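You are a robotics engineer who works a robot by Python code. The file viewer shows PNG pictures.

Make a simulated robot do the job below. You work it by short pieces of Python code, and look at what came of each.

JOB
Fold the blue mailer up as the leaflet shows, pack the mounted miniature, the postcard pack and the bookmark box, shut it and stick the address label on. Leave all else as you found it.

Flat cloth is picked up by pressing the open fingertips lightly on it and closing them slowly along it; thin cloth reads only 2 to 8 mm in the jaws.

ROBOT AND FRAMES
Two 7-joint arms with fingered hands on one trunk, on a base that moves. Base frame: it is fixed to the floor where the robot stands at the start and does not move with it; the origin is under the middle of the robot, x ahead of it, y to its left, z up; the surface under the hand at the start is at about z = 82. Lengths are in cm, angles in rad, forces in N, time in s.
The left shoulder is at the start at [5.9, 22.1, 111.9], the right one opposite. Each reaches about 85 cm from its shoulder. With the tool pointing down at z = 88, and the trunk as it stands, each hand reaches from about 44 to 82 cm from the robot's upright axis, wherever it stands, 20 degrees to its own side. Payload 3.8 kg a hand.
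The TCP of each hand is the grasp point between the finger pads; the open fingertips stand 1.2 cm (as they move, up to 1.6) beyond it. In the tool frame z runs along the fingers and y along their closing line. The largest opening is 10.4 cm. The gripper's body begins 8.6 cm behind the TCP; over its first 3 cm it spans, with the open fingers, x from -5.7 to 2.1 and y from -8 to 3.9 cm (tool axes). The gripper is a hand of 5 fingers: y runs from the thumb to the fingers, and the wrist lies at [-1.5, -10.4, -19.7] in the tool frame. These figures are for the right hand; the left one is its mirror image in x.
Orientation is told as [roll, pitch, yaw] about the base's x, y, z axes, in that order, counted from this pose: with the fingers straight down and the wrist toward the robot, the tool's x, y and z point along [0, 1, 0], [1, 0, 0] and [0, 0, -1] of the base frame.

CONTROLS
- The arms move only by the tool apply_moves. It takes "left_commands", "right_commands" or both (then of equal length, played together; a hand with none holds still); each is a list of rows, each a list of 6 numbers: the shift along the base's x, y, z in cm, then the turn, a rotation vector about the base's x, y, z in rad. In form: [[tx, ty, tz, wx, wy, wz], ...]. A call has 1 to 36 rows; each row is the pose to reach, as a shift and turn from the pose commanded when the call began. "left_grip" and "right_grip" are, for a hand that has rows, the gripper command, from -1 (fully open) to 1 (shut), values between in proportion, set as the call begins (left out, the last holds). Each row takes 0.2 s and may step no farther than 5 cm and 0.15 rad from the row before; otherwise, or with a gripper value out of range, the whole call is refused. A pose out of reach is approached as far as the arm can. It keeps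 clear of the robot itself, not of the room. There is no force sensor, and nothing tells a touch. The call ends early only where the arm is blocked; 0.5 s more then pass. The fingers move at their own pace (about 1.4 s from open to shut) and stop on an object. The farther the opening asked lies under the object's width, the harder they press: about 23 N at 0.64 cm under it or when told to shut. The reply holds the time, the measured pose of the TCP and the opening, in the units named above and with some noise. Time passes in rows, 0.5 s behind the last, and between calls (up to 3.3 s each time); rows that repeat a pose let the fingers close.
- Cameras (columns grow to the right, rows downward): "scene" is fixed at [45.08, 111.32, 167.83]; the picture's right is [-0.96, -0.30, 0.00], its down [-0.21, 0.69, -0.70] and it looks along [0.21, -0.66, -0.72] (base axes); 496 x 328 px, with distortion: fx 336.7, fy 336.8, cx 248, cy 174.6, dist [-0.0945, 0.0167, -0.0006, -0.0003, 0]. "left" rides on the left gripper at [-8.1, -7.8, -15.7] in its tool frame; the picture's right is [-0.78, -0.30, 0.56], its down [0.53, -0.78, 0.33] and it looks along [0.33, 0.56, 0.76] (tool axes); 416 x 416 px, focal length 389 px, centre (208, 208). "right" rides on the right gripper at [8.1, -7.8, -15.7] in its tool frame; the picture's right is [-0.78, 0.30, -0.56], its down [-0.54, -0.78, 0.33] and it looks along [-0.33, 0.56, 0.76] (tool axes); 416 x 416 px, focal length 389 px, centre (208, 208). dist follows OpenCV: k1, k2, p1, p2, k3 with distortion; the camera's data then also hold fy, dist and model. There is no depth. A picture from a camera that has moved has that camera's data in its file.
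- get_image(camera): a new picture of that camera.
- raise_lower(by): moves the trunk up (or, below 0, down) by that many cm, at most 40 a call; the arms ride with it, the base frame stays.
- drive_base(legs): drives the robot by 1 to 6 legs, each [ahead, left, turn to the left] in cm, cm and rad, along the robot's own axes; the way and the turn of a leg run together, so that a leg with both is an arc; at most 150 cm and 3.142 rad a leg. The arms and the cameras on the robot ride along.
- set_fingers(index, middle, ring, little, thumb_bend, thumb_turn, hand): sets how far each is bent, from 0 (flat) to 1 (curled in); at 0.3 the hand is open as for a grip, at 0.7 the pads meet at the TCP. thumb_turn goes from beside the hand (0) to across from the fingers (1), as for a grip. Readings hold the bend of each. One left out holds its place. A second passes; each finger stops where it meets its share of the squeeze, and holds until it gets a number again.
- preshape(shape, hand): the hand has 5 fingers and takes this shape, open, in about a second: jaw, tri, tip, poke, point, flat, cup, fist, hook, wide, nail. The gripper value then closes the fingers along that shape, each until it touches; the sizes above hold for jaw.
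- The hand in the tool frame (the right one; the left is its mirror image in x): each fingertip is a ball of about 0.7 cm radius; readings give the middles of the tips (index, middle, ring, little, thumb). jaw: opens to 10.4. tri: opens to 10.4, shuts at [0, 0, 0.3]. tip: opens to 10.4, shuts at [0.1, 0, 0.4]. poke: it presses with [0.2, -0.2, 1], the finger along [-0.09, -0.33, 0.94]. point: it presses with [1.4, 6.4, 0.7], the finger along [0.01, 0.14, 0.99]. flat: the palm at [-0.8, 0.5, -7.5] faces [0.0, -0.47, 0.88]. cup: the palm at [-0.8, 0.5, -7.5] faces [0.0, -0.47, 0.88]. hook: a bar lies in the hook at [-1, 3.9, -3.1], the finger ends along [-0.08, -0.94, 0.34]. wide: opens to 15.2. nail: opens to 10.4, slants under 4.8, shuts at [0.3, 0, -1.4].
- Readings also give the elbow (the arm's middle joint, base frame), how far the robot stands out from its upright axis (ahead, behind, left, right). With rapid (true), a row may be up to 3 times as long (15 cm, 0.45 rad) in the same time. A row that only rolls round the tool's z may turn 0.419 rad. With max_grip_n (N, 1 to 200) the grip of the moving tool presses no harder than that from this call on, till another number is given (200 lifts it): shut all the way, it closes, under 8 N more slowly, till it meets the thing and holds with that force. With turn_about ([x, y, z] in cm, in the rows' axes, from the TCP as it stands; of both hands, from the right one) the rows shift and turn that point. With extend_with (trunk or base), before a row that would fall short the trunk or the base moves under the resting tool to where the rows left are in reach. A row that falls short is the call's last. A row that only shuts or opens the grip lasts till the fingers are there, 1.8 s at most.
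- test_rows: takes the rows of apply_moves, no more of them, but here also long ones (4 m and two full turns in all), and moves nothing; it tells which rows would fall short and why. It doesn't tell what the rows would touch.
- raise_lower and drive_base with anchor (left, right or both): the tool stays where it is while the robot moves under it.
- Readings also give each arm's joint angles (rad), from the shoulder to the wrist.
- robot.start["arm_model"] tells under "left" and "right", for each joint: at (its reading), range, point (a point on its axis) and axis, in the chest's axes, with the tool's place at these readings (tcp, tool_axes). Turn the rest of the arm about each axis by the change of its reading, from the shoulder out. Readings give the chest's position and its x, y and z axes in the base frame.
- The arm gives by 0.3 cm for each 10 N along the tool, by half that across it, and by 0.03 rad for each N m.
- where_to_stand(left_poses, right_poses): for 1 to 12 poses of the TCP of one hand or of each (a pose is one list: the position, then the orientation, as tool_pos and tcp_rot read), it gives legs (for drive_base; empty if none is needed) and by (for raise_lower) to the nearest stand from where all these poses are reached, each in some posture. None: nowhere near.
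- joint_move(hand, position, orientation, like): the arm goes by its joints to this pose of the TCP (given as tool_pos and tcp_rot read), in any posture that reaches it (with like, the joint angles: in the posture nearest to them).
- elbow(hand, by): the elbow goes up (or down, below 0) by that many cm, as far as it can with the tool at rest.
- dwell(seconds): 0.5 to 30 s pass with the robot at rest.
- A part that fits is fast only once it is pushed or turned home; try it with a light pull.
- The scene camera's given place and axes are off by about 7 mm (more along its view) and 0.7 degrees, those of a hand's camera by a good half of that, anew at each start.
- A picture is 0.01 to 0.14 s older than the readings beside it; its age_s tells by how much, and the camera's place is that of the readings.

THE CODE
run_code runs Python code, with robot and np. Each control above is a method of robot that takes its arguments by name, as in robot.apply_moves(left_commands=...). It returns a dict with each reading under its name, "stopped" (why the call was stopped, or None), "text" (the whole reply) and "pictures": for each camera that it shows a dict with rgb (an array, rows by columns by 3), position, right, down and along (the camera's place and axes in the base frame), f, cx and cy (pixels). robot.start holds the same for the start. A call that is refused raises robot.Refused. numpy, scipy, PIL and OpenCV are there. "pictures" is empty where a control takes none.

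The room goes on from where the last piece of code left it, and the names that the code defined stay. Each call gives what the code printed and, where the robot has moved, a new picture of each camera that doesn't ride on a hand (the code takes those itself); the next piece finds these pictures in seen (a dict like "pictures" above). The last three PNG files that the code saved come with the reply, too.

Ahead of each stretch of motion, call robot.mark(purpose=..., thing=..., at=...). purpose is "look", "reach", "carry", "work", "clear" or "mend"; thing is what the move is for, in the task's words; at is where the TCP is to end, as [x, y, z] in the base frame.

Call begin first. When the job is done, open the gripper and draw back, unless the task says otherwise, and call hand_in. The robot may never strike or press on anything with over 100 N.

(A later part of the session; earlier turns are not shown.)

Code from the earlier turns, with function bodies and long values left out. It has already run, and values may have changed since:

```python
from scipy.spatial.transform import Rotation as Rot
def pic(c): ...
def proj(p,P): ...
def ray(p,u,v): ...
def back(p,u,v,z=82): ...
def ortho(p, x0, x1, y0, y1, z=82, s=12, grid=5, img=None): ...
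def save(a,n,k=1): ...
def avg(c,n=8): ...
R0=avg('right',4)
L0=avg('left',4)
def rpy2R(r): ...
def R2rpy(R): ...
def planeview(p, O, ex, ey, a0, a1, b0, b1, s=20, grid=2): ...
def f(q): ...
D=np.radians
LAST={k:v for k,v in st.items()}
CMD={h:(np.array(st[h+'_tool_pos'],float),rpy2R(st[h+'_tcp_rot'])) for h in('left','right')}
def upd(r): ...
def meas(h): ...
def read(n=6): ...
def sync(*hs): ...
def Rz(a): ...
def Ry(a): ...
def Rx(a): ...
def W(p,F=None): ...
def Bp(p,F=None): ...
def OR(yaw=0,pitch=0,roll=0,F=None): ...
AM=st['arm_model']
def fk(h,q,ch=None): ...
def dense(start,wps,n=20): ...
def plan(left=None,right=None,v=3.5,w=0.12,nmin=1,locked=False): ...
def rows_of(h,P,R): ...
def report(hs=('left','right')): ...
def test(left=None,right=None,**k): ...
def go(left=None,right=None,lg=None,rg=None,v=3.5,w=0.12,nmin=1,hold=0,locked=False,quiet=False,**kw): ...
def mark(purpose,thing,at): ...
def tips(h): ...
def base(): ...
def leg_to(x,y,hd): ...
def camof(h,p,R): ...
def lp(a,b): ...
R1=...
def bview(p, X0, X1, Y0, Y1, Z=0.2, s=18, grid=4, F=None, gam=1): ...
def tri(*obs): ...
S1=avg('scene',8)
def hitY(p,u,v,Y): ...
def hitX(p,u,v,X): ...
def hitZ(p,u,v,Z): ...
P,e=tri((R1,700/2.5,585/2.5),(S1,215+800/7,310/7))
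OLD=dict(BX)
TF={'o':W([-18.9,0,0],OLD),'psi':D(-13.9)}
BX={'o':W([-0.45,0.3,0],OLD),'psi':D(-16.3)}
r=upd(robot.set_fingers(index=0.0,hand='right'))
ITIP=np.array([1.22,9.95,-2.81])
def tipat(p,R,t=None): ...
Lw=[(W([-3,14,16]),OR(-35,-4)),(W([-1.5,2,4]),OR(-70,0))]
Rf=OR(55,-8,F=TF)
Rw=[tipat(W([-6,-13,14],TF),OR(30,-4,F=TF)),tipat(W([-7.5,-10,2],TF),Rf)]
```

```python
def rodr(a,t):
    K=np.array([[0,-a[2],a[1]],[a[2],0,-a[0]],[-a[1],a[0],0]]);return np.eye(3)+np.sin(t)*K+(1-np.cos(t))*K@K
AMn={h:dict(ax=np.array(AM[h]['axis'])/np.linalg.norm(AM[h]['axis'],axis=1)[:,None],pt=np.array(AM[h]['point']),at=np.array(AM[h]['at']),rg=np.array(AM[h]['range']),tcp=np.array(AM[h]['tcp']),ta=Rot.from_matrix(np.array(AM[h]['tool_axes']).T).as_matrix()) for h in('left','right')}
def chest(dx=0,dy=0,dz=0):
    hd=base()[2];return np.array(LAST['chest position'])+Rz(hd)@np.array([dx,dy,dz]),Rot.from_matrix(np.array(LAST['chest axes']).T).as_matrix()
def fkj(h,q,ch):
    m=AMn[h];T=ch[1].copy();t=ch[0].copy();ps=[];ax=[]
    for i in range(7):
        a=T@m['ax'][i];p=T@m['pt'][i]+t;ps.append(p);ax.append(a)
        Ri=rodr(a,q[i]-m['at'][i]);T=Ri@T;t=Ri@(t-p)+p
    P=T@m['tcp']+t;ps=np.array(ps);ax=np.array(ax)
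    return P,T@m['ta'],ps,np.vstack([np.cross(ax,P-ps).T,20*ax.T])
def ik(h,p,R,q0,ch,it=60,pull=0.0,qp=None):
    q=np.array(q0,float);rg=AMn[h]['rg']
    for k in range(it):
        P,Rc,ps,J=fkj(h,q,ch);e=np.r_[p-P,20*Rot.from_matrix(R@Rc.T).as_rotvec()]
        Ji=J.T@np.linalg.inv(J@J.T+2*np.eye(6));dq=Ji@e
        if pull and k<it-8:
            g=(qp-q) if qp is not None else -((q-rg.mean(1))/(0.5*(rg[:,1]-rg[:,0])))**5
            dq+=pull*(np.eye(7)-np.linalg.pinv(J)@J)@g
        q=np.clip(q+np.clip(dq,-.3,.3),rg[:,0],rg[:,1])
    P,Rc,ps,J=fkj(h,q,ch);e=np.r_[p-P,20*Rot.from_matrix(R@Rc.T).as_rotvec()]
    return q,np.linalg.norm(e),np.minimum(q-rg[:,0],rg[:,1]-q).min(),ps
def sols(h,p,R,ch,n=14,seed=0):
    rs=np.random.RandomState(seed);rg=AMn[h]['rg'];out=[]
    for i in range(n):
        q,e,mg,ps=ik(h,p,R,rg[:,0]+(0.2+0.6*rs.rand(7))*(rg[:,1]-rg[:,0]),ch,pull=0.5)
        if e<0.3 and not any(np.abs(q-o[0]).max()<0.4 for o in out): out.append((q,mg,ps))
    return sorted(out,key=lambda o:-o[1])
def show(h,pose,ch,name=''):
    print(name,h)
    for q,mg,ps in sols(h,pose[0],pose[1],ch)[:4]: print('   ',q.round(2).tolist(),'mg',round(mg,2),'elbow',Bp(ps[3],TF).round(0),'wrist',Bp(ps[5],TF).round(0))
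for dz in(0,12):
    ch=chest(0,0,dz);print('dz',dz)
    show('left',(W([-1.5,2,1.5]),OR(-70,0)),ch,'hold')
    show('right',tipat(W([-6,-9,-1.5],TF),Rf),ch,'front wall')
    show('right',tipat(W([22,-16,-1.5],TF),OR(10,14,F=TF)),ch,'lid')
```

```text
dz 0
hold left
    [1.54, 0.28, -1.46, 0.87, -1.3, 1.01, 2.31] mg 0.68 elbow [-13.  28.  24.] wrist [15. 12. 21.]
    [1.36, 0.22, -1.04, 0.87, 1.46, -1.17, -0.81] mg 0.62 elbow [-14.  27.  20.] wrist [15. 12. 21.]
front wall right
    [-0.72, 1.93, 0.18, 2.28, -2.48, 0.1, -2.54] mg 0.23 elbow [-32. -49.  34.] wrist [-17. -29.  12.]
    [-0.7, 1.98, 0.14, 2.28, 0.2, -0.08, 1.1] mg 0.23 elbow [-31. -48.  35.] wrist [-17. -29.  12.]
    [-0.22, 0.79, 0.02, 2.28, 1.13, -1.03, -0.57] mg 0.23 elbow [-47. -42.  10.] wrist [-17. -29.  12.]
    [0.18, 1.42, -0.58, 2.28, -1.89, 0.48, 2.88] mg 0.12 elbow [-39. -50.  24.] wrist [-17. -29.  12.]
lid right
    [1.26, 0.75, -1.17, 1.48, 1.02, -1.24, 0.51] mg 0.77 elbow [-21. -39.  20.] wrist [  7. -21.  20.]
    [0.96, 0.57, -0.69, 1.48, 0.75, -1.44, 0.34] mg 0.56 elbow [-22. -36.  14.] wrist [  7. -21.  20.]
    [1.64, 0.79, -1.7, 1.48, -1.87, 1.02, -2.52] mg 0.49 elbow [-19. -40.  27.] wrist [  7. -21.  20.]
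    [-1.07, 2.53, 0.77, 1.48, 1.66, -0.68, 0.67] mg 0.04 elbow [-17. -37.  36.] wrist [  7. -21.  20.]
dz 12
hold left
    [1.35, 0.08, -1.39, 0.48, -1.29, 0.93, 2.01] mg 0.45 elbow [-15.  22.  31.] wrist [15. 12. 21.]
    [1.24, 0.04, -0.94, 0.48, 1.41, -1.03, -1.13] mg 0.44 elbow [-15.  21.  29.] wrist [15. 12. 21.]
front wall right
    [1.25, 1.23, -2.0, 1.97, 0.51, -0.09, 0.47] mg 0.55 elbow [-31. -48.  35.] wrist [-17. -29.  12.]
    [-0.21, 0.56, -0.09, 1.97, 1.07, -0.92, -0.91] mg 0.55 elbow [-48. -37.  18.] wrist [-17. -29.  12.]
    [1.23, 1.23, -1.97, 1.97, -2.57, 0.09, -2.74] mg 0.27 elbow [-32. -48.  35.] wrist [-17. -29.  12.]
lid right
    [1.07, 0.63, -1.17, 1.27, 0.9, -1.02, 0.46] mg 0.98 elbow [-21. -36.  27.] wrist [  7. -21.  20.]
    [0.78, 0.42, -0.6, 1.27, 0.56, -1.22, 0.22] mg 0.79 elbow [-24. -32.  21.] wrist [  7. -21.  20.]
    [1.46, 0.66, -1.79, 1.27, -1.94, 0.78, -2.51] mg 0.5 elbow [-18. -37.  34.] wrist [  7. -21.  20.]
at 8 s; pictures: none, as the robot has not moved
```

```python
def sweep(h,q0,q1,ch,n=9,tip=None):
    for s in np.linspace(0,1,n):
        P,R,ps,J=fkj(h,np.array(q0)+(np.array(q1)-np.array(q0))*s,ch)
        t=P+R@(np.array([0,6,0.]) if tip is None else tip)
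        print(f'  {s:.2f} tcp',Bp(P,TF).round(0),'tip',Bp(t,TF).round(0),'wrist',Bp(ps[5],TF).round(0),'elbow',Bp(ps[3],TF).round(0))
ch=chest(0,0,10)
Lp=(W([-2,4,12]),OR(-60,0))
qL,e,mg,ps=ik('left',*Lp,[1.36,0.22,-1.04,0.87,1.46,-1.17,-0.81],ch,pull=0.3,qp=np.array([1.2,0.45,-1.0,0.9,1.3,-1.1,-0.6]));print(qL.round(2),e,mg)
sweep('left',LAST['left_joint angles'],qL,ch)
Rp=tipat(W([-7,-11,5],TF),Rf)
qR,e,mg,ps=ik('right',*Rp,[0.2,0.8,-0.5,1.97,1.07,-0.7,-0.6],ch,pull=0.3,qp=np.array([0.2,0.8,-0.5,1.97,1.07,-0.7,-0.6]));print(qR.round(2),e,mg)
sweep('right',LAST['right_joint angles'],qR,ch,tip=ITIP)
```

```text
[ 1.29  0.33 -0.99  1.08  1.32 -1.14 -0.55] 3.0890633324064465e-14 0.7314038222293349
  0.00 tcp [13. 40. 36.] tip [18. 40. 37.] wrist [-2. 39. 53.] elbow [-33.  48.  51.]
  0.12 tcp [ 9. 51. 33.] tip [15. 52. 34.] wrist [-4. 49. 51.] elbow [-37.  51.  47.]
  0.25 tcp [ 7. 56. 27.] tip [12. 58. 28.] wrist [-6. 56. 45.] elbow [-39.  52.  41.]
  0.38 tcp [ 6. 56. 19.] tip [12. 58. 19.] wrist [-6. 58. 38.] elbow [-38.  51.  35.]
  0.50 tcp [ 8. 50. 12.] tip [13. 51. 12.] wrist [-3. 55. 31.] elbow [-35.  50.  29.]
  0.62 tcp [11. 40.  7.] tip [17. 39.  7.] wrist [ 2. 49. 26.] elbow [-31.  46.  26.]
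  0.75 tcp [14. 28.  6.] tip [20. 26.  6.] wrist [ 8. 39. 25.] elbow [-25.  42.  25.]
  0.88 tcp [16. 15.  8.] tip [21. 11.  8.] wrist [12. 27. 27.] elbow [-20.  36.  26.]
  1.00 tcp [17.  4. 12.] tip [19. -1. 12.] wrist [13. 14. 32.] elbow [-16.  30.  29.]
[-0.31  1.04 -0.05  2.21  1.26 -0.73 -0.6 ] 2.430365478557191e-13 0.304525892448523
  0.00 tcp [  7. -17.  36.] tip [ 16. -16.  39.] wrist [ -4. -18.  56.] elbow [-23. -43.  45.]
  0.12 tcp [ 1. -6. 32.] tip [11. -5. 32.] wrist [ -3. -19.  50.] elbow [-22. -43.  40.]
  0.25 tcp [-4.  1. 36.] tip [ 6.  2. 32.] wrist [ -3. -20.  44.] elbow [-24. -44.  35.]
  0.38 tcp [-2.  1. 42.] tip [ 4.  3. 34.] wrist [ -3. -22.  39.] elbow [-26. -44.  31.]
  0.50 tcp [ 4. -5. 42.] tip [ 6.  1. 34.] wrist [ -5. -23.  34.] elbow [-29. -45.  27.]
  0.62 tcp [ 10. -12.  35.] tip [ 8. -3. 29.] wrist [ -7. -25.  29.] elbow [-33. -45.  25.]
  0.75 tcp [ 10. -18.  22.] tip [ 7. -8. 21.] wrist [-10. -27.  25.] elbow [-38. -46.  24.]
  0.88 tcp [  2. -20.   8.] tip [  2. -10.  12.] wrist [-14. -29.  21.] elbow [-42. -46.  24.]
  1.00 tcp [-11. -19.   1.] tip [ -7. -11.   5.] wrist [-18. -31.  19.] elbow [-46. -47.  25.]
at 8 s; pictures: none, as the robot has not moved
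```

```python
mark('reach','base panel of the mailer',meas('left')[0])
r=upd(robot.raise_lower(by=10,anchor='left'));sync();print(r['stopped'],LAST['chest position'],LAST['chest axes'][0],LAST['trunk travel left (down, up)']);report()
Lw=[(W([-3,14,16]),OR(-35,-4)),(W([-1.5,2,4]),OR(-70,0))]
test(Lw)
```

```text
None [-8.67, -3.96, 122.77] [0.9688, -0.2384, -0.0676] [-30.0, 15.6]
 left: box [-7.43 39.41 25.69] err [0. 0. 0.] rot [0. 0. 0.] grip 10.38 bend [0.3, 0.3, 0.3, 0.3, 0.3, 0.97] q [-0.66, 2.08, 0.56, 1.66, 1.31, -0.64, 0.87] elbow [-53.  45.  50.]
 right: box [-11.12 -17.46  35.93] err [0. 0. 0.] rot [0. 0. 0.] grip 5.29 bend [0.0, 1.0, 1.0, 0.98, 1.0, 0.87] q [1.7, 0.85, -1.21, 1.78, -1.96, 1.57, -2.26] elbow [-40. -43.  43.]
15 rows: left hand would fall short: row 9, 10, 11, 12, 13, 14, 15 (row 9: joint 1, 2 at its end (1 is at the shoulder); short by 0.8 cm and 0.017 rad; the last pose is in reach with the trunk moved by -15.0 cm; with extend_with the robot looks for a place from which the rows are in reach)
left fingertips at the last pose, as now bent (base frame): [[55.1, -24.3, 85.9], [56.8, -24.3, 85.8], [58.5, -24.2, 86.2], [60.0, -23.8, 88.1], [54.9, -12.6, 86.0]]
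at 10 s; pictures: scene
```

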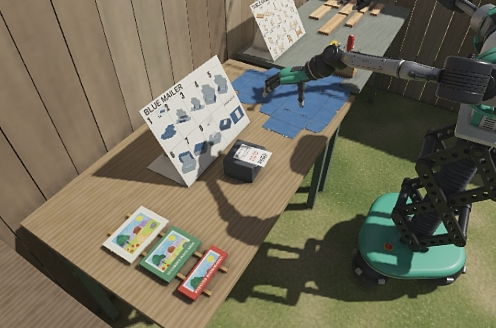

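```python
def tilt(R,ax=0,ay=0,F=None):
    F=F or BX;Z=Rz(F['psi']);return Z@Rx(D(ax))@Ry(D(ay))@Z.T@R
ch=chest()
for ty in(0,-10,-15): show('left',(W([-1.5,3,1.5]),tilt(OR(-70,0),0,-ty)),ch,f'hold tilt {-ty}')
for ty in(10,15): show('left',(W([-1.5,3,1.5]),tilt(OR(-70,0),0,-ty)),ch,f'hold tilt {-ty}')
r=upd(robot.elbow(hand='left',by=-25));sync('left');print(r['stopped']);report()
```

```text
hold tilt 0 left
hold tilt 10 left
hold tilt 15 left
hold tilt -10 left
    [1.25, 0.18, -1.44, 0.64, -1.28, 0.76, 1.98] mg 0.58 elbow [-17.  25.  30.] wrist [12. 14. 21.]
    [1.11, 0.13, -0.98, 0.64, 1.41, -0.9, -1.15] mg 0.53 elbow [-19.  24.  27.] wrist [12. 14. 21.]
hold tilt -15 left
    [1.26, 0.27, -1.52, 0.8, -1.28, 0.63, 2.03] mg 0.67 elbow [-18.  28.  30.] wrist [10. 14. 20.]
    [1.04, 0.19, -0.96, 0.8, 1.33, -0.83, -1.11] mg 0.59 elbow [-20.  26.  25.] wrist [10. 14. 20.]
None
 left: box [-7.42 39.43 25.8 ] err [0. 0. 0.] rot [0. 0. 0.] grip 10.38 bend [0.3, 0.3, 0.3, 0.3, 0.3, 0.97] q [-1.11, 1.92, 1.18, 1.66, 1.16, -0.86, 0.75] elbow [-54.  47.  44.]
 right: box [-11.04 -17.47  36.2 ] err [ 0.08 -0.01  0.27] rot [0. 0. 0.] grip 5.29 bend [0.0, 1.0, 1.0, 0.98, 1.0, 0.87] q [1.71, 0.85, -1.2, 1.78, -1.96, 1.58, -2.26] elbow [-40. -43.  43.]
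at 11 s; pictures: scene
```

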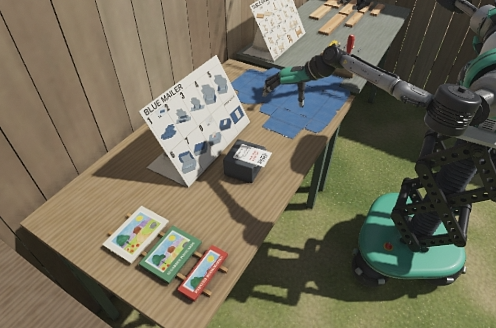

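```python
ch=chest()
for pos,yaw,qp in[([-4,10,18],-45,[1.5,0.7,-1.5,1.3,1.5,-0.9,-0.3]),([-3,6,13],-55,[1.5,0.5,-1.6,1.1,1.7,-0.8,-0.6]),([-6,14,20],-35,[1.7,0.9,-1.7,1.5,1.5,-0.9,0])]:
    Lp=(W(pos),tilt(OR(yaw,0),0,-12))
    qL,e,mg,ps=ik('left',*Lp,qp,ch,pull=0.3,qp=np.array(qp));print(pos,qL.round(2),round(e,2),round(mg,2))
    sweep('left',LAST['left_joint angles'],qL,ch)
```

```text
[-4, 10, 18] [ 1.49  0.71 -1.47  1.48  1.36 -0.76 -0.07] 0.0 1.04
  0.00 tcp [13. 40. 26.] tip [19. 40. 27.] wrist [-1. 39. 43.] elbow [-33.  49.  44.]
  0.12 tcp [ 9. 50. 26.] tip [15. 52. 27.] wrist [-5. 47. 43.] elbow [-37.  51.  44.]
  0.25 tcp [ 5. 56. 23.] tip [11. 58. 24.] wrist [-8. 53. 41.] elbow [-41.  52.  41.]
  0.38 tcp [ 3. 56. 18.] tip [ 9. 58. 18.] wrist [-10.  55.  36.] elbow [-42.  52.  37.]
  0.50 tcp [ 5. 51. 13.] tip [11. 52. 13.] wrist [-8. 53. 31.] elbow [-41.  51.  33.]
  0.62 tcp [ 8. 41. 10.] tip [14. 41. 11.] wrist [-4. 47. 28.] elbow [-37.  49.  30.]
  0.75 tcp [12. 29. 11.] tip [18. 28. 12.] wrist [ 1. 38. 29.] elbow [-31.  46.  29.]
  0.88 tcp [14. 18. 14.] tip [19. 15. 16.] wrist [ 4. 28. 32.] elbow [-25.  43.  31.]
  1.00 tcp [15. 10. 18.] tip [19.  6. 19.] wrist [ 5. 19. 36.] elbow [-21.  40.  37.]
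[-3, 6, 13] [ 1.5   0.55 -1.62  1.29  1.57 -0.65 -0.36] 0.0 0.95
  0.00 tcp [13. 40. 26.] tip [19. 40. 27.] wrist [-1. 39. 43.] elbow [-33.  49.  44.]
  0.12 tcp [ 8. 51. 25.] tip [14. 53. 26.] wrist [-5. 49. 43.] elbow [-38.  51.  43.]
  0.25 tcp [ 4. 58. 20.] tip [ 9. 60. 21.] wrist [-9. 55. 39.] elbow [-42.  52.  40.]
  0.38 tcp [ 2. 57. 13.] tip [ 8. 59. 14.] wrist [-10.  57.  32.] elbow [-43.  52.  35.]
  0.50 tcp [ 4. 50.  7.] tip [10. 51.  8.] wrist [-8. 54. 26.] elbow [-41.  50.  30.]
  0.62 tcp [ 8. 38.  5.] tip [14. 38.  5.] wrist [-3. 46. 22.] elbow [-36.  48.  27.]
  0.75 tcp [12. 24.  6.] tip [18. 23.  7.] wrist [ 2. 35. 23.] elbow [-29.  44.  27.]
  0.88 tcp [14. 13.  9.] tip [19.  9. 10.] wrist [ 6. 25. 26.] elbow [-23.  40.  30.]
  1.00 tcp [16.  6. 13.] tip [19.  1. 14.] wrist [ 7. 16. 31.] elbow [-19.  36.  36.]
[-6, 14, 20] [ 1.66  0.86 -1.66  1.65  1.28 -0.71  0.24] 0.0 0.86
  0.00 tcp [13. 40. 26.] tip [19. 40. 27.] wrist [-1. 39. 43.] elbow [-33.  49.  44.]
  0.12 tcp [ 9. 49. 26.] tip [15. 50. 28.] wrist [-5. 46. 44.] elbow [-37.  51.  44.]
  0.25 tcp [ 6. 54. 24.] tip [12. 56. 25.] wrist [-8. 51. 42.] elbow [-41.  52.  42.]
  0.38 tcp [ 5. 54. 20.] tip [10. 56. 21.] wrist [-9. 52. 38.] elbow [-42.  52.  39.]
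  0.50 tcp [ 6. 48. 16.] tip [12. 50. 17.] wrist [-8. 50. 34.] elbow [-41.  51.  35.]
  0.62 tcp [ 9. 39. 14.] tip [15. 40. 15.] wrist [-5. 45. 32.] elbow [-37.  50.  32.]
  0.75 tcp [11. 29. 15.] tip [17. 28. 16.] wrist [-1. 37. 32.] elbow [-32.  48.  32.]
  0.88 tcp [13. 20. 18.] tip [18. 17. 19.] wrist [ 1. 29. 34.] elbow [-27.  46.  35.]
  1.00 tcp [13. 14. 20.] tip [18. 11. 21.] wrist [ 2. 22. 38.] elbow [-23.  43.  40.]
at 11 s; pictures: none, as the robot has not moved
```

```python
def jmove(h,pose,like):
    r=upd(robot.joint_move(hand=h,position=[float(x) for x in pose[0]],orientation=[float(x) for x in R2rpy(pose[1])],like=[float(x) for x in like]))
    CMD[h]=(np.array(pose[0]),pose[1])
    if r['stopped']: print('STOPPED',r['stopped']);sync(h)
    print('t',LAST['time_s']);report([h])
Lp=(W([-6,14,21]),tilt(OR(-35,0),0,-12))
qL,e,mg,ps=ik('left',*Lp,[1.66,0.86,-1.66,1.65,1.28,-0.71,0.24],ch)
mark('reach','base panel of the mailer',Lp[0])
jmove('left',Lp,qL)
L2=avg('left',3)
ch=chest()
Rp=tipat(W([-7,-11,5],TF),Rf)
for qp in([0.3,0.8,-0.6,2.1,1.1,-0.6,-0.5],[0.7,1.0,-1.1,2.1,1.1,-0.4,-0.3]):
    qR,e,mg,ps=ik('right',*Rp,qp,ch,pull=0.3,qp=np.array(qp));print(qR.round(2),e,mg)
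    sweep('right',LAST['right_joint angles'],qR,ch,tip=ITIP)
save(L2['rgb'],'l.png',2)
```

```text
t 17.4
 left: box [-5.97 13.99 20.93] err [ 0.03 -0.01 -0.07] rot [ 0. -0. -0.] grip 10.39 bend [0.3, 0.3, 0.3, 0.3, 0.3, 0.97] q [-0.94, 2.42, 0.83, 1.67, 1.61, -0.42, 0.3] elbow [-44.  38.  50.]
[ 0.08  1.37 -0.57  2.16  1.39 -0.48 -0.46] 2.379010111395614e-13 0.35173090428770726
  0.00 tcp [  7. -17.  36.] tip [ 17. -16.  39.] wrist [ -4. -18.  56.] elbow [-23. -41.  43.]
  0.12 tcp [ 1. -8. 31.] tip [12. -8. 31.] wrist [ -3. -21.  50.] elbow [-24. -43.  38.]
  0.25 tcp [-3. -3. 33.] tip [ 6. -3. 29.] wrist [ -3. -23.  44.] elbow [-26. -44.  35.]
  0.38 tcp [-2. -2. 38.] tip [ 3. -1. 29.] wrist [ -4. -25.  38.] elbow [-29. -45.  32.]
  0.50 tcp [ 2. -6. 38.] tip [ 3. -2. 29.] wrist [ -6. -27.  33.] elbow [-32. -47.  30.]
  0.62 tcp [  7. -12.  32.] tip [ 4. -5. 26.] wrist [ -8. -28.  28.] elbow [-35. -48.  29.]
  0.75 tcp [  8. -18.  21.] tip [ 4. -8. 20.] wrist [-11. -29.  25.] elbow [-38. -48.  29.]
  0.88 tcp [  1. -20.   9.] tip [  1. -10.  12.] wrist [-14. -30.  21.] elbow [-40. -49.  30.]
  1.00 tcp [-11. -19.   1.] tip [ -7. -11.   5.] wrist [-18. -31.  19.] elbow [-42. -50.  31.]
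[ 0.61  1.44 -1.15  2.16  1.42 -0.38 -0.41] 4.946342857931145e-14 0.35172500051858524
  0.00 tcp [  7. -17.  36.] tip [ 17. -16.  39.] wrist [ -4. -18.  56.] elbow [-23. -41.  43.]
  0.12 tcp [ 1. -9. 31.] tip [12. -9. 31.] wrist [ -3. -20.  50.] elbow [-24. -43.  40.]
  0.25 tcp [-3. -3. 32.] tip [ 6. -4. 27.] wrist [ -3. -22.  44.] elbow [-26. -44.  37.]
  0.38 tcp [-3. -2. 36.] tip [ 2. -1. 27.] wrist [ -4. -24.  39.] elbow [-28. -46.  35.]
  0.50 tcp [ 1. -5. 37.] tip [ 1. -1. 27.] wrist [ -5. -26.  34.] elbow [-31. -47.  33.]
  0.62 tcp [  6. -10.  32.] tip [ 2. -3. 25.] wrist [ -8. -27.  29.] elbow [-33. -48.  33.]
  0.75 tcp [  7. -15.  21.] tip [ 2. -6. 20.] wrist [-11. -29.  25.] elbow [-36. -49.  32.]
  0.88 tcp [  1. -19.   9.] tip [-1. -9. 12.] wrist [-14. -30.  22.] elbow [-38. -49.  33.]
  1.00 tcp [-11. -19.   1.] tip [ -7. -11.   5.] wrist [-18. -31.  19.] elbow [-40. -50.  34.]
at 17 s; pictures: scene, l.png
```

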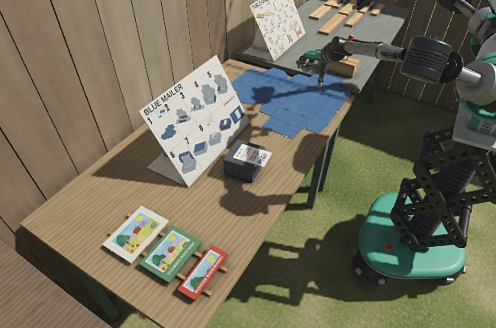

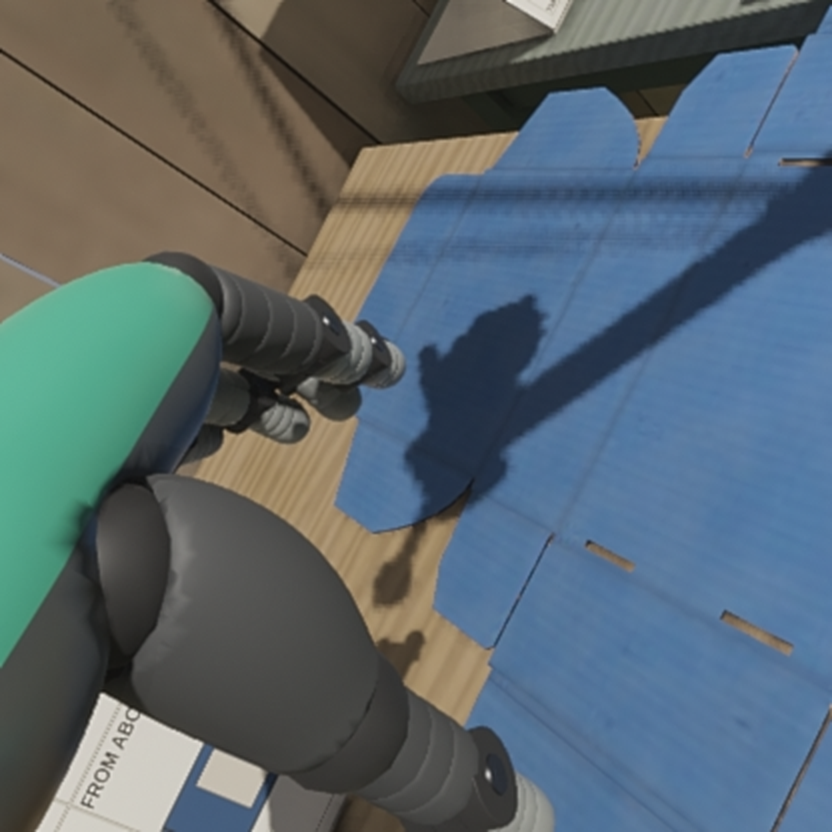

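```python
ch=chest()
def sweepstat(h,q0,q1,ch,n=21):
    Ps=[];lo=[]
    for s in np.linspace(0,1,n):
        P,R,ps,J=fkj(h,np.array(q0)+(np.array(q1)-np.array(q0))*s,ch);Ps.append(P)
        lo.append([Bp(P+R@np.array(t),TF) for t in([0,6,1],[0,-6,1],[4,6,-1])])
    Ps=np.array(Ps);a,b=Ps[0],Ps[-1];u=(b-a);L=np.linalg.norm(u)+1e-6;u/=L
    t=np.clip((Ps-a)@u,0,L);dev=np.linalg.norm(Ps-a-t[:,None]*u,axis=1).max()
    return dev,min(a[2],b[2])-Ps[:,2].min(),np.array(lo).reshape(-1,3)
rs=np.random.RandomState(1);res=[]
q0=np.array(LAST['left_joint angles'])
for i in range(400):
    pos=[rs.uniform(-25,0),rs.uniform(0,35),rs.uniform(5,24)];yaw=rs.uniform(-75,-15)
    pose=(W(pos),tilt(OR(yaw,0),0,-12))
    qp=np.array([rs.uniform(-0.6,1.8),rs.uniform(0.3,1.5),0,1.6,1.4,-0.8,0]);qp[2]=-qp[0]+rs.uniform(-.3,.3)
    q,e,mg,ps=ik('left',*pose,qp,ch,it=25)
    if e>0.3 or q[1]>1.4 or mg<0.3: continue
    dev,sink,lo=sweepstat('left',q0,q,ch)
    res.append((dev,sink,lo[:,2].min(),np.round(pos,0),round(yaw),q.round(2)))
ok=[r for r in res if r[0]<19 and r[1]<4.5]
print(len(res),len(ok))
for r in sorted(ok,key=lambda r:np.linalg.norm(r[3]-[-2,3,4]))[:12]: print(np.round(r[:3],1),r[3:])
print('best dev');
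for r in sorted(res,key=lambda r:r[0])[:6]: print(np.round(r[:3],1),r[3:])
```

```text
333 21
[18.9  0.9 14.2] (array([-21.,  21.,  17.]), -45, array([ 0.35,  1.13, -0.26,  2.19,  1.22, -1.03, -0.18]))
[16.8  0.   8.4] (array([-20.,  26.,  11.]), -29, array([ 0.28,  1.36, -0.45,  2.13,  1.02, -0.67,  0.2 ]))
[16.8  0.   7.6] (array([-24.,  24.,   9.]), -50, array([-0.03,  1.16, -0.08,  2.17,  1.29, -0.86, -0.46]))
[18.5  1.6 15.1] (array([-15.,  27.,  19.]), -16, array([ 0.43,  0.92, -0.19,  2.07,  0.86, -1.21,  0.21]))
[18.7  0.6 17.2] (array([-21.,  23.,  19.]), -58, array([ 0.55,  1.22, -0.37,  2.08,  1.54, -1.08, -0.52]))
[14.7  0.1 15. ] (array([-18.,  27.,  17.]), -27, array([ 0.39,  1.27, -0.32,  2.11,  1.15, -0.9 ,  0.12]))
[14.1  0.   4.8] (array([-22.,  28.,   7.]), -16, array([-0.13,  1.29, -0.16,  2.2 ,  0.66, -0.69,  0.56]))
[16.   0.4 18.9] (array([-18.,  26.,  21.]), -40, array([ 0.5 ,  1.16, -0.23,  2.05,  1.35, -1.11, -0.22]))
[13.8  0.2 18.2] (array([-17.,  28.,  20.]), -23, array([ 0.55,  1.33, -0.4 ,  2.1 ,  1.19, -0.93,  0.19]))
[18.9  0.  10.2] (array([-17.,  32.,  12.]), -49, array([ 0.72,  1.37, -0.78,  1.81,  1.76, -0.75, -0.75]))
[18.6  0.  19.1] (array([-14.,  28.,  23.]), -23, array([ 1.09,  1.34, -0.91,  1.99,  1.28, -0.91,  0.19]))
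[15.5  0.2 13.1] (array([-19.,  30.,  15.]), -45, array([ 0.18,  0.96,  0.05,  1.99,  1.31, -1.18, -0.55]))
best dev
[ 6.8  0.  14.9] (array([-24.,  34.,  17.]), -52, array([-0.53,  1.33,  0.62,  2.01,  1.8 , -0.96, -0.84]))
[13.8  0.2 18.2] (array([-17.,  28.,  20.]), -23, array([ 0.55,  1.33, -0.4 ,  2.1 ,  1.19, -0.93,  0.19]))
[13.9  0.  13.5] (array([-16.,  34.,  16.]), -36, array([ 0.47,  1.36, -0.43,  1.86,  1.56, -0.79, -0.41]))
[14.1  0.   4.8] (array([-22.,  28.,   7.]), -16, array([-0.13,  1.29, -0.16,  2.2 ,  0.66, -0.69,  0.56]))
[14.3  0.  14.6] (array([-15.,  33.,  17.]), -28, array([ 0.61,  1.39, -0.56,  1.91,  1.41, -0.76, -0.13]))
[14.7  0.1 15. ] (array([-18.,  27.,  17.]), -27, array([ 0.39,  1.27, -0.32,  2.11,  1.15, -0.9 ,  0.12]))
at 17 s; pictures: none, as the robot has not moved
```

```python
Lp=(W([-16.5,27,19]),tilt(OR(-26,0),0,-12))
qL,e,mg,ps=ik('left',*Lp,[0.45,1.15,-0.3,2.1,1.1,-1.0,0.15],ch);dev,sink,lo=sweepstat('left',q0,qL,ch);print(qL.round(2),e,dev,sink,lo[:,2].min())
if dev<18 and sink<4:
    mark('reach','base panel of the mailer',Lp[0])
    jmove('left',Lp,qL)
ch=chest()
Rp=tipat(W([-7,-11,5],TF),Rf)
qR,e,mg,ps=ik('right',*Rp,[0.1,0.9,-0.4,2.16,1.2,-0.7,-0.6],ch);dev,sink,lo=sweepstat('right',LAST['right_joint angles'],qR,ch);print(qR.round(2),e,dev,sink)
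Lw=[(W([-5,10,11]),tilt(OR(-55,0),0,-13)),(W([-1.5,3,4]),tilt(OR(-70,0),0,-13))]
test(Lw)
```

```text
[ 0.46  1.18 -0.3   2.07  1.13 -1.01  0.09] 2.303926645961411e-14 15.709784494800564 0.490127749594123 16.58693222235051
t 20.4
 left: box [-16.51  27.05  19.07] err [-0.01  0.05  0.07] rot [ 0.  -0.   0.2] grip 10.39 bend [0.3, 0.3, 0.3, 0.3, 0.3, 0.97] q [0.45, 1.17, -0.29, 2.07, 1.12, -1.01, 0.09] elbow [-58.  47.  29.]
[-0.2   1.17 -0.23  2.15  1.33 -0.66 -0.54] 1.9367220963919427e-13 18.966430541378024 0.0
11 rows: every row is in reach
left fingertips at the last pose, as now bent (base frame): [[55.4, -23.3, 86.0], [57.1, -23.3, 86.3], [58.7, -23.3, 87.1], [59.7, -22.7, 89.2], [55.4, -11.6, 85.4]]
at 20 s; pictures: scene
```

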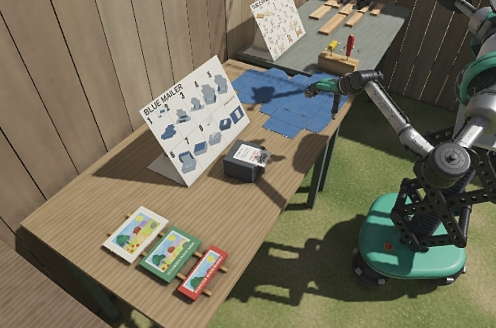

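```python
best=None
for pos in([-7,-11,5],[-6,-11,7],[-6,-10,8]):
  for qp in([0.1,0.9,-0.4,2.16,1.2,-0.7,-0.6],[0.6,1.2,-1.0,2.16,1.2,-0.5,-0.4],[1.0,1.3,-1.4,2.16,1.2,-0.3,-0.4]):
    Rp=tipat(W(pos,TF),Rf)
    qR,e,mg,ps=ik('right',*Rp,qp,ch);dev,sink,lo=sweepstat('right',LAST['right_joint angles'],qR,ch);print(pos,qR.round(2),round(dev,1),round(sink,1))
Rp=tipat(W([-7,-11,5],TF),Rf)
qR,e,mg,ps=ik('right',*Rp,[0.6,1.2,-1.0,2.16,1.2,-0.5,-0.4],ch)
mark('reach','front wall of the mailer',Rp[0])
jmove('right',Rp,qR)
mark('reach','base panel of the mailer',Lw[-1][0])
go(Lw,lg=0.0)
print(LAST['left_fingertips']);print(tips('left'));print(tips('right'))
L3=avg('left',3);R3=avg('right',3)
save(np.hstack([L3['rgb'],R3['rgb']]),'lr.png',2)
```

```text
[-7, -11, 5] [-0.2   1.17 -0.23  2.15  1.33 -0.66 -0.54] 19.0 0.0
[-7, -11, 5] [ 0.47  1.43 -1.01  2.15  1.42 -0.39 -0.43] 17.6 0.0
[-7, -11, 5] [ 0.91  1.45 -1.47  2.15  1.44 -0.34 -0.41] 17.8 0.0
[-6, -11, 7] [-0.16  1.18 -0.21  2.17  1.35 -0.71 -0.51] 19.1 0.0
[-6, -11, 7] [ 0.51  1.44 -0.99  2.17  1.46 -0.44 -0.43] 17.8 0.0
[-6, -11, 7] [ 0.96  1.46 -1.45  2.17  1.49 -0.39 -0.42] 18.0 0.0
[-6, -10, 8] [-0.13  1.16 -0.21  2.2   1.31 -0.75 -0.46] 19.5 0.0
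[-6, -10, 8] [ 0.53  1.43 -0.98  2.2   1.41 -0.47 -0.35] 18.0 0.0
[-6, -10, 8] [ 0.96  1.45 -1.43  2.2   1.42 -0.42 -0.33] 18.2 0.0
t 24.9
 right: box [-29.1  -20.55   0.89] err [-0.06  0.08  0.06] rot [0.2 0.  0.1] grip 5.29 bend [0.0, 1.0, 1.0, 0.98, 1.0, 0.87] q [0.54, 1.44, -1.08, 2.16, 1.43, -0.38, -0.42] elbow [-57. -53.  34.]
t 27.6 rows 11
 left: box [-1.53  2.85  4.07] err [-0.03 -0.15  0.07] rot [0.  0.2 0.1] grip 5.17 bend [0.5, 0.5, 0.5, 0.5, 0.5, 1.0] q [1.05, 0.19, -0.82, 0.92, 1.18, -0.99, -1.0] elbow [-39.  25.  24.]
 right: box [-29.06 -20.58   0.92] err [-0.01  0.05  0.09] rot [ 0.2 -0.   0.1] grip 5.29 bend [0.0, 1.0, 1.0, 0.98, 1.0, 0.87] q [0.54, 1.44, -1.08, 2.16, 1.43, -0.38, -0.43] elbow [-57. -53.  34.]
[[-0.7, 3.22, 0.4], [1.09, 3.29, 0.44], [2.7, 3.39, 0.02], [4.27, 3.63, -1.22], [0.03, -3.4, 0.3]]
[[-1.01 -0.42  3.78]
 [ 0.66  0.13  4.12]
 [ 2.08  0.59  4.87]
 [ 3.32  0.9   6.43]
 [-2.58  6.05  3.53]]
[[-24.93 -12.07   5.03]
 [-28.99 -22.46   6.47]
 [-27.92 -23.46   6.93]
 [-26.87 -24.09   7.2 ]
 [-29.08 -17.32   3.93]]
at 28 s; pictures: scene, lr.png
```

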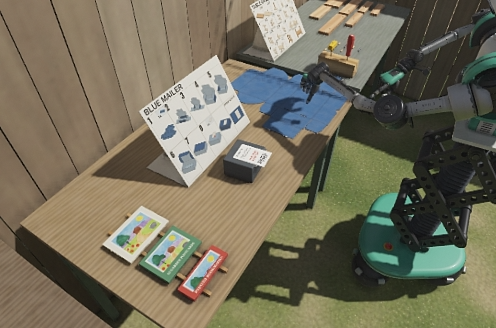

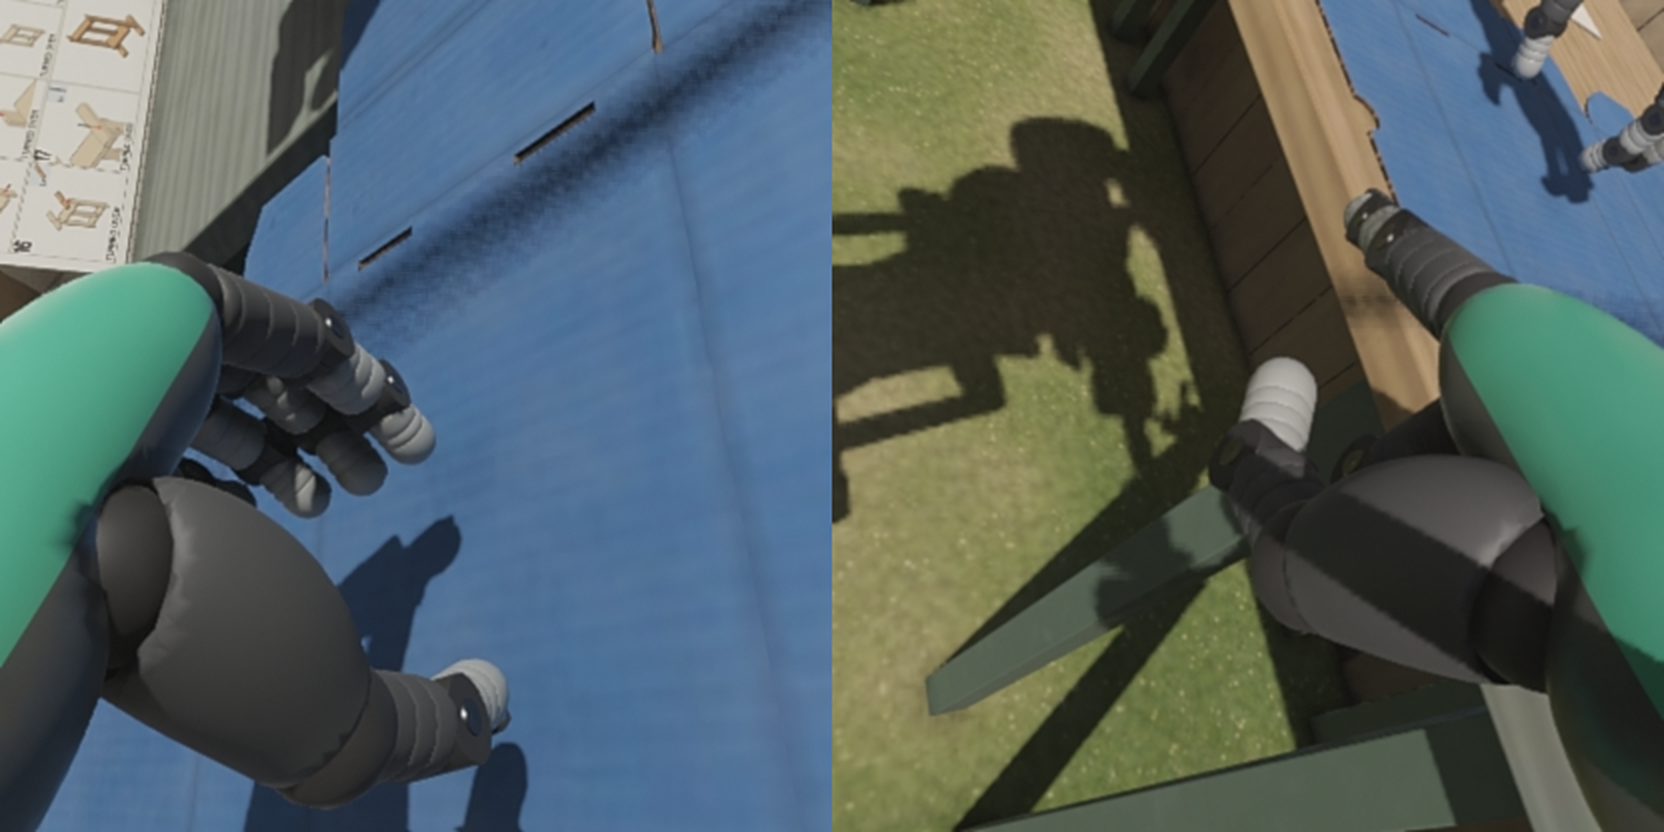

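```python
LMID=(np.array(LAST['left_fingertips'][0])+np.array(LAST['left_fingertips'][4]))/2
def lhold(p,R): return (np.asarray(p)-R@LMID,R)
RH=tilt(OR(-70,0),2.2,-13)
mark('reach','base panel of the mailer',lhold(W([-1.5,3,0.6]),RH)[0])
go([lhold(W([-1.5,3,0.6]),RH)],v=1.0,hold=1)
print(LAST['left_fingertips']);print(tips('left'))
L4=avg('left',3);R4=avg('right',3)
save(np.hstack([L4['rgb'],R4['rgb']]),'lr.png',2)
```

```text
t 29.1 rows 5
 left: box [-1.33  2.91  1.57] err [-0.09 -0.11  0.55] rot [ 0.3 -0.1  0.2] grip 5.3 bend [0.5, 0.5, 0.5, 0.5, 0.49, 1.0] q [1.05, 0.15, -0.84, 0.82, 1.16, -0.96, -1.04] elbow [-39.  23.  24.]
 right: box [-29.14 -20.7    0.82] err [-0.09 -0.06 -0.01] rot [ 0.1 -0.  -0. ] grip 5.29 bend [0.0, 1.0, 1.0, 0.98, 1.0, 0.87] q [0.54, 1.44, -1.08, 2.16, 1.43, -0.38, -0.43] elbow [-57. -53.  34.]
[[-0.7, 3.22, 0.4], [1.09, 3.29, 0.44], [2.7, 3.39, 0.02], [4.27, 3.63, -1.22], [-0.01, -3.52, 0.32]]
[[-0.8  -0.34  1.14]
 [ 0.87  0.2   1.51]
 [ 2.28  0.62  2.28]
 [ 3.52  0.87  3.85]
 [-2.45  6.23  1.13]]
at 29 s; pictures: scene, lr.png
```

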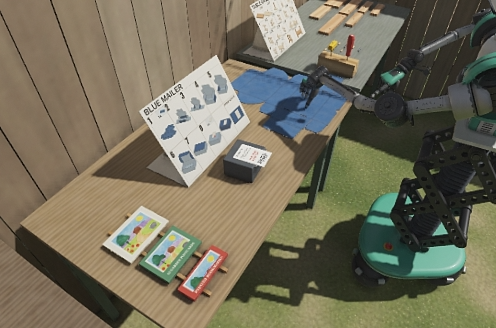

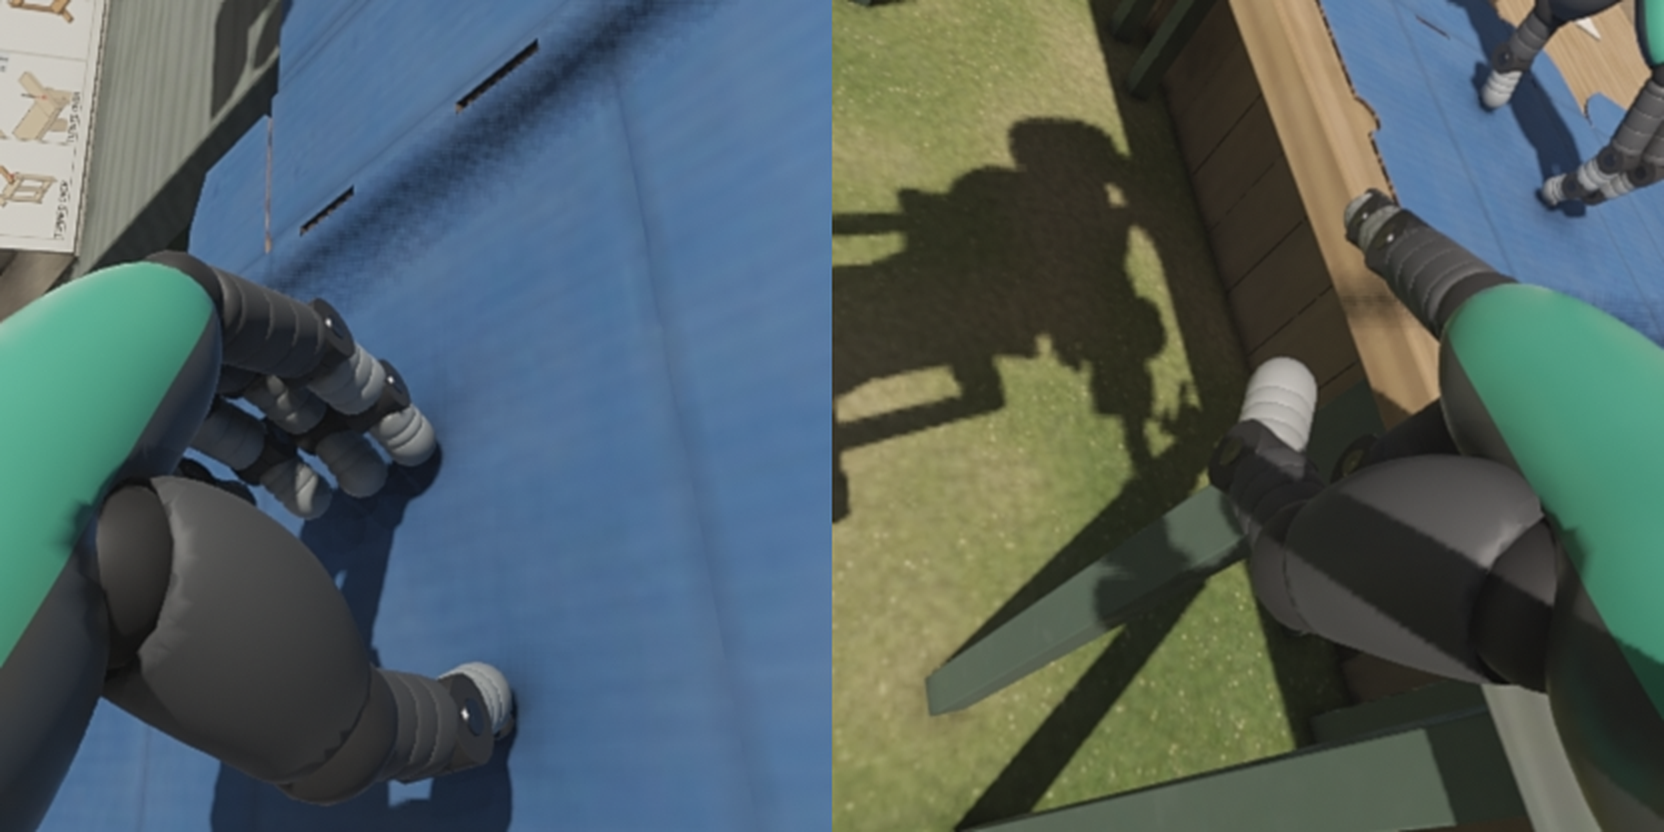

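```python
for F in(BX,TF,OLD): F['o']=F['o'].copy();F['o'][2]=82.15
def moved(F,dX=0,dY=0,dpsi=0):
    return {'o':F['o']+Rz(TF['psi'])@np.array([dX,dY,0]),'psi':F['psi']+D(dpsi)}
B1=moved(BX,-7.5,0,0)
HP=[-1.5,3,0.6]
Lw=[lhold(W(HP,B1),tilt(OR(-70,0,F=B1),0.9,-5,F=B1))]
Rf=OR(22,-8,F=TF)
Rw=[tipat(W([-7.5,-8.5,-1.4],TF),Rf)]
arc=[]
C=np.array([3.0,0.1])
for th in(0,20,40,60,80,100,115):
    t=D(th);c=C+5*np.array([-np.cos(t),np.sin(t)])+0.8*np.array([-np.sin(t),-np.cos(t)])
    if th==0:c[1]=-1.6
    arc.append(tipat(W([c[0],-6.5,c[1]],TF),Rf))
if test(Lw,Rw) and test(None,Rw+arc):
    mark('work','blue mailer',Lw[-1][0])
    go(Lw,Rw,v=1.8)
    BX=B1
    print(tips('left'),tips('right'))
    L4=avg('left',3);R4=avg('right',3)
    save(np.hstack([L4['rgb'],R4['rgb']]),'lr.png',2)
    save(bview(R4,-24,12,-16,16,s=22),'a.png')
```

```text
6 rows: every row is in reach
left fingertips at the last pose, as now bent (base frame): [[48.3, -19.1, 82.7], [50.0, -19.0, 82.9], [51.6, -19.0, 83.4], [53.1, -19.1, 84.8], [48.5, -12.3, 82.8]]
right fingertips at the last pose, as now bent (base frame): [[29.0, -22.8, 80.6], [18.5, -26.5, 82.1], [18.3, -28.0, 82.6], [18.6, -29.2, 82.9], [22.3, -23.1, 79.6]]
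11 rows: every row is in reach
right fingertips at the last pose, as now bent (base frame): [[41.0, -23.7, 87.0], [30.5, -27.4, 88.5], [30.4, -29.0, 89.0], [30.6, -30.1, 89.3], [34.3, -24.1, 86.0]]
t 31.6 rows 7
 left: box [-8.66  2.67  1.45] err [ 0.02 -0.04  0.47] rot [ 0.  -0.4 -0.1] grip 5.26 bend [0.5, 0.5, 0.5, 0.5, 0.5, 0.99] q [0.92, 0.31, -0.87, 1.2, 1.15, -1.08, -0.79] elbow [-42.  28.  21.]
 right: box [-33.67 -14.54  -5.51] err [0.02 0.01 0.06] rot [-0.1  0.1 -0.1] grip 5.29 bend [0.0, 1.0, 1.0, 0.98, 1.0, 0.87] q [-0.05, 1.05, -0.82, 2.29, -0.12, -0.8, 1.0] elbow [-61. -48.  22.]
[[-0.7  -0.27  1.03]
 [ 1.01  0.27  1.16]
 [ 2.51  0.71  1.73]
 [ 3.95  0.99  3.12]
 [-2.4   6.15  1.09]] [[-18.06  -9.34  -1.44]
 [-27.13 -15.82   0.05]
 [-26.78 -17.24   0.51]
 [-26.25 -18.34   0.79]
 [-24.41 -11.47  -2.52]]
at 32 s; pictures: scene, lr.png, a.png
```

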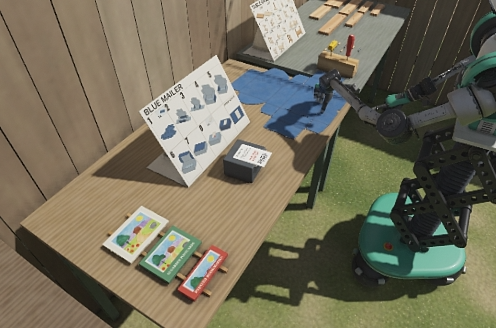

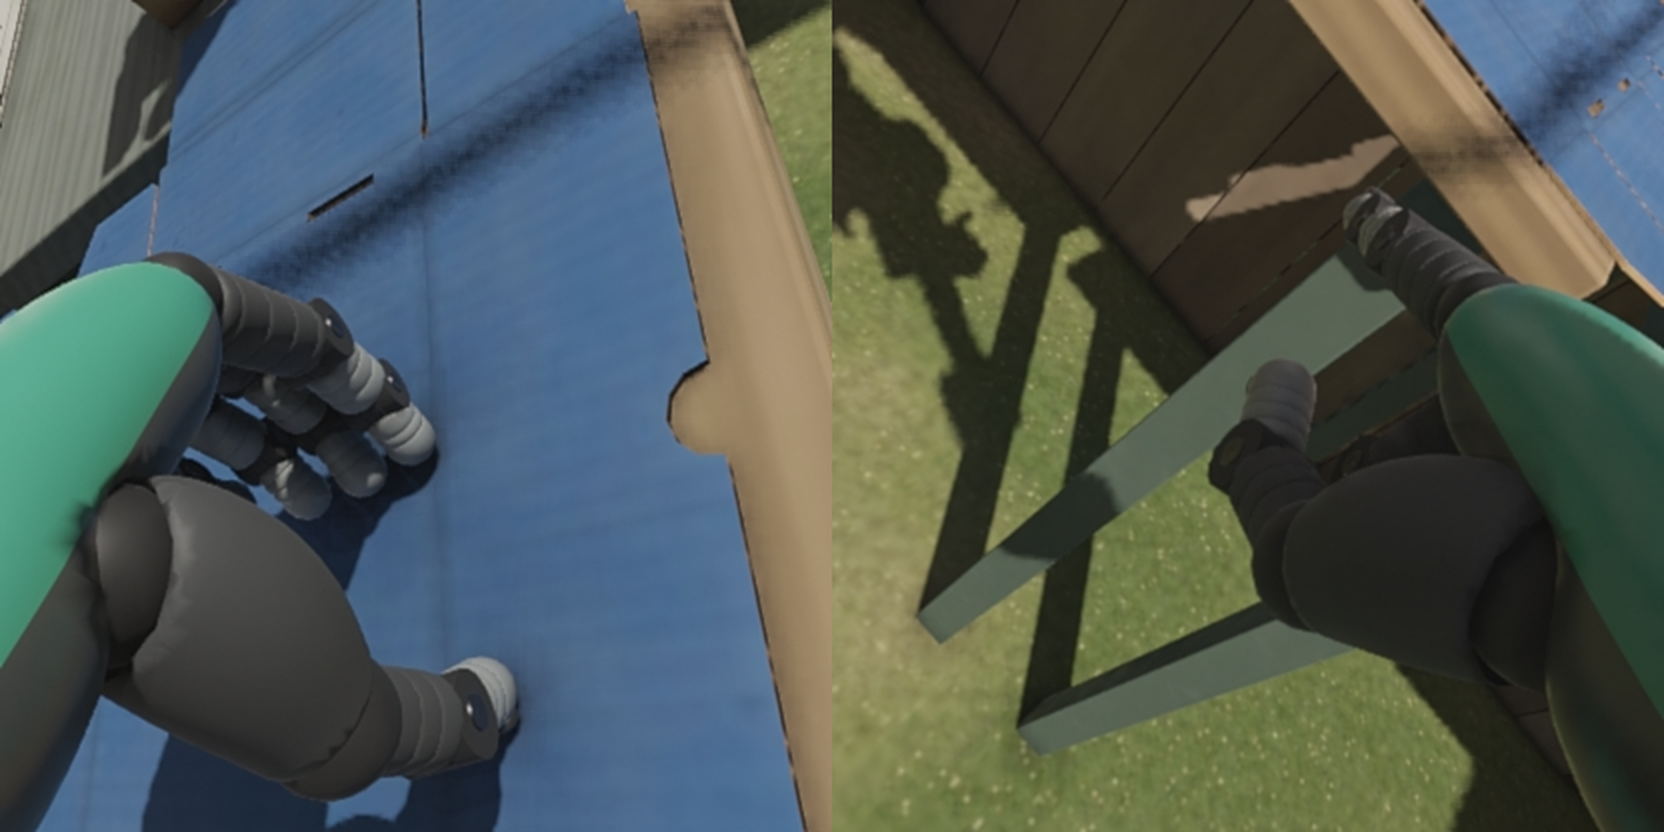

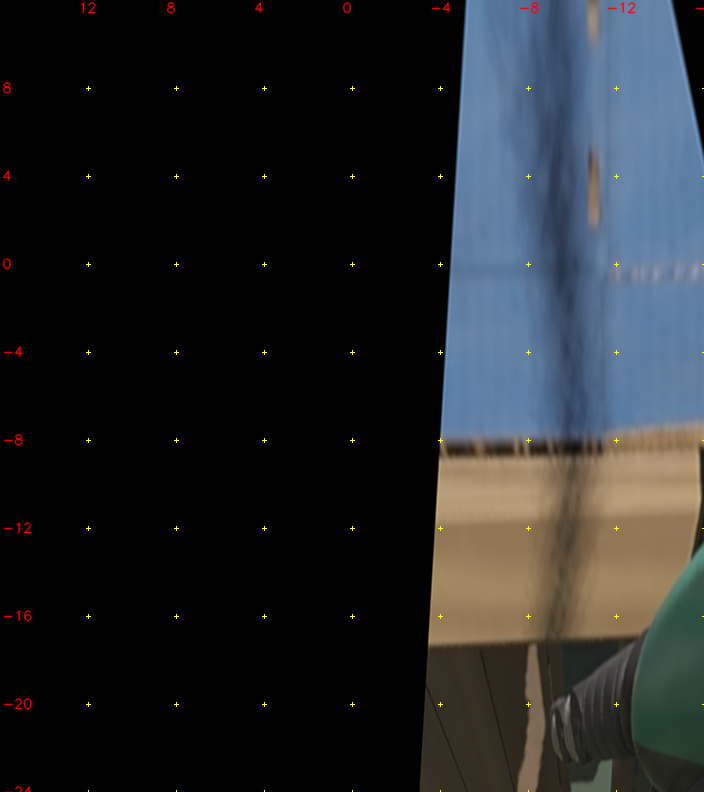

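```python
BX=moved(B1,7.5,0,0)
save(np.hstack([bview(L2,-12,24,-20,30,Z=0.28,s=20,grid=2),bview(L4,-20,16,-20,10,Z=0.28,s=20,grid=2)]),'a.png')
save(bview(R0,-18,20,8,32,Z=0.28,s=24,grid=2),'b.png')
```

```text
at 32 s; pictures: a.png, b.png
```

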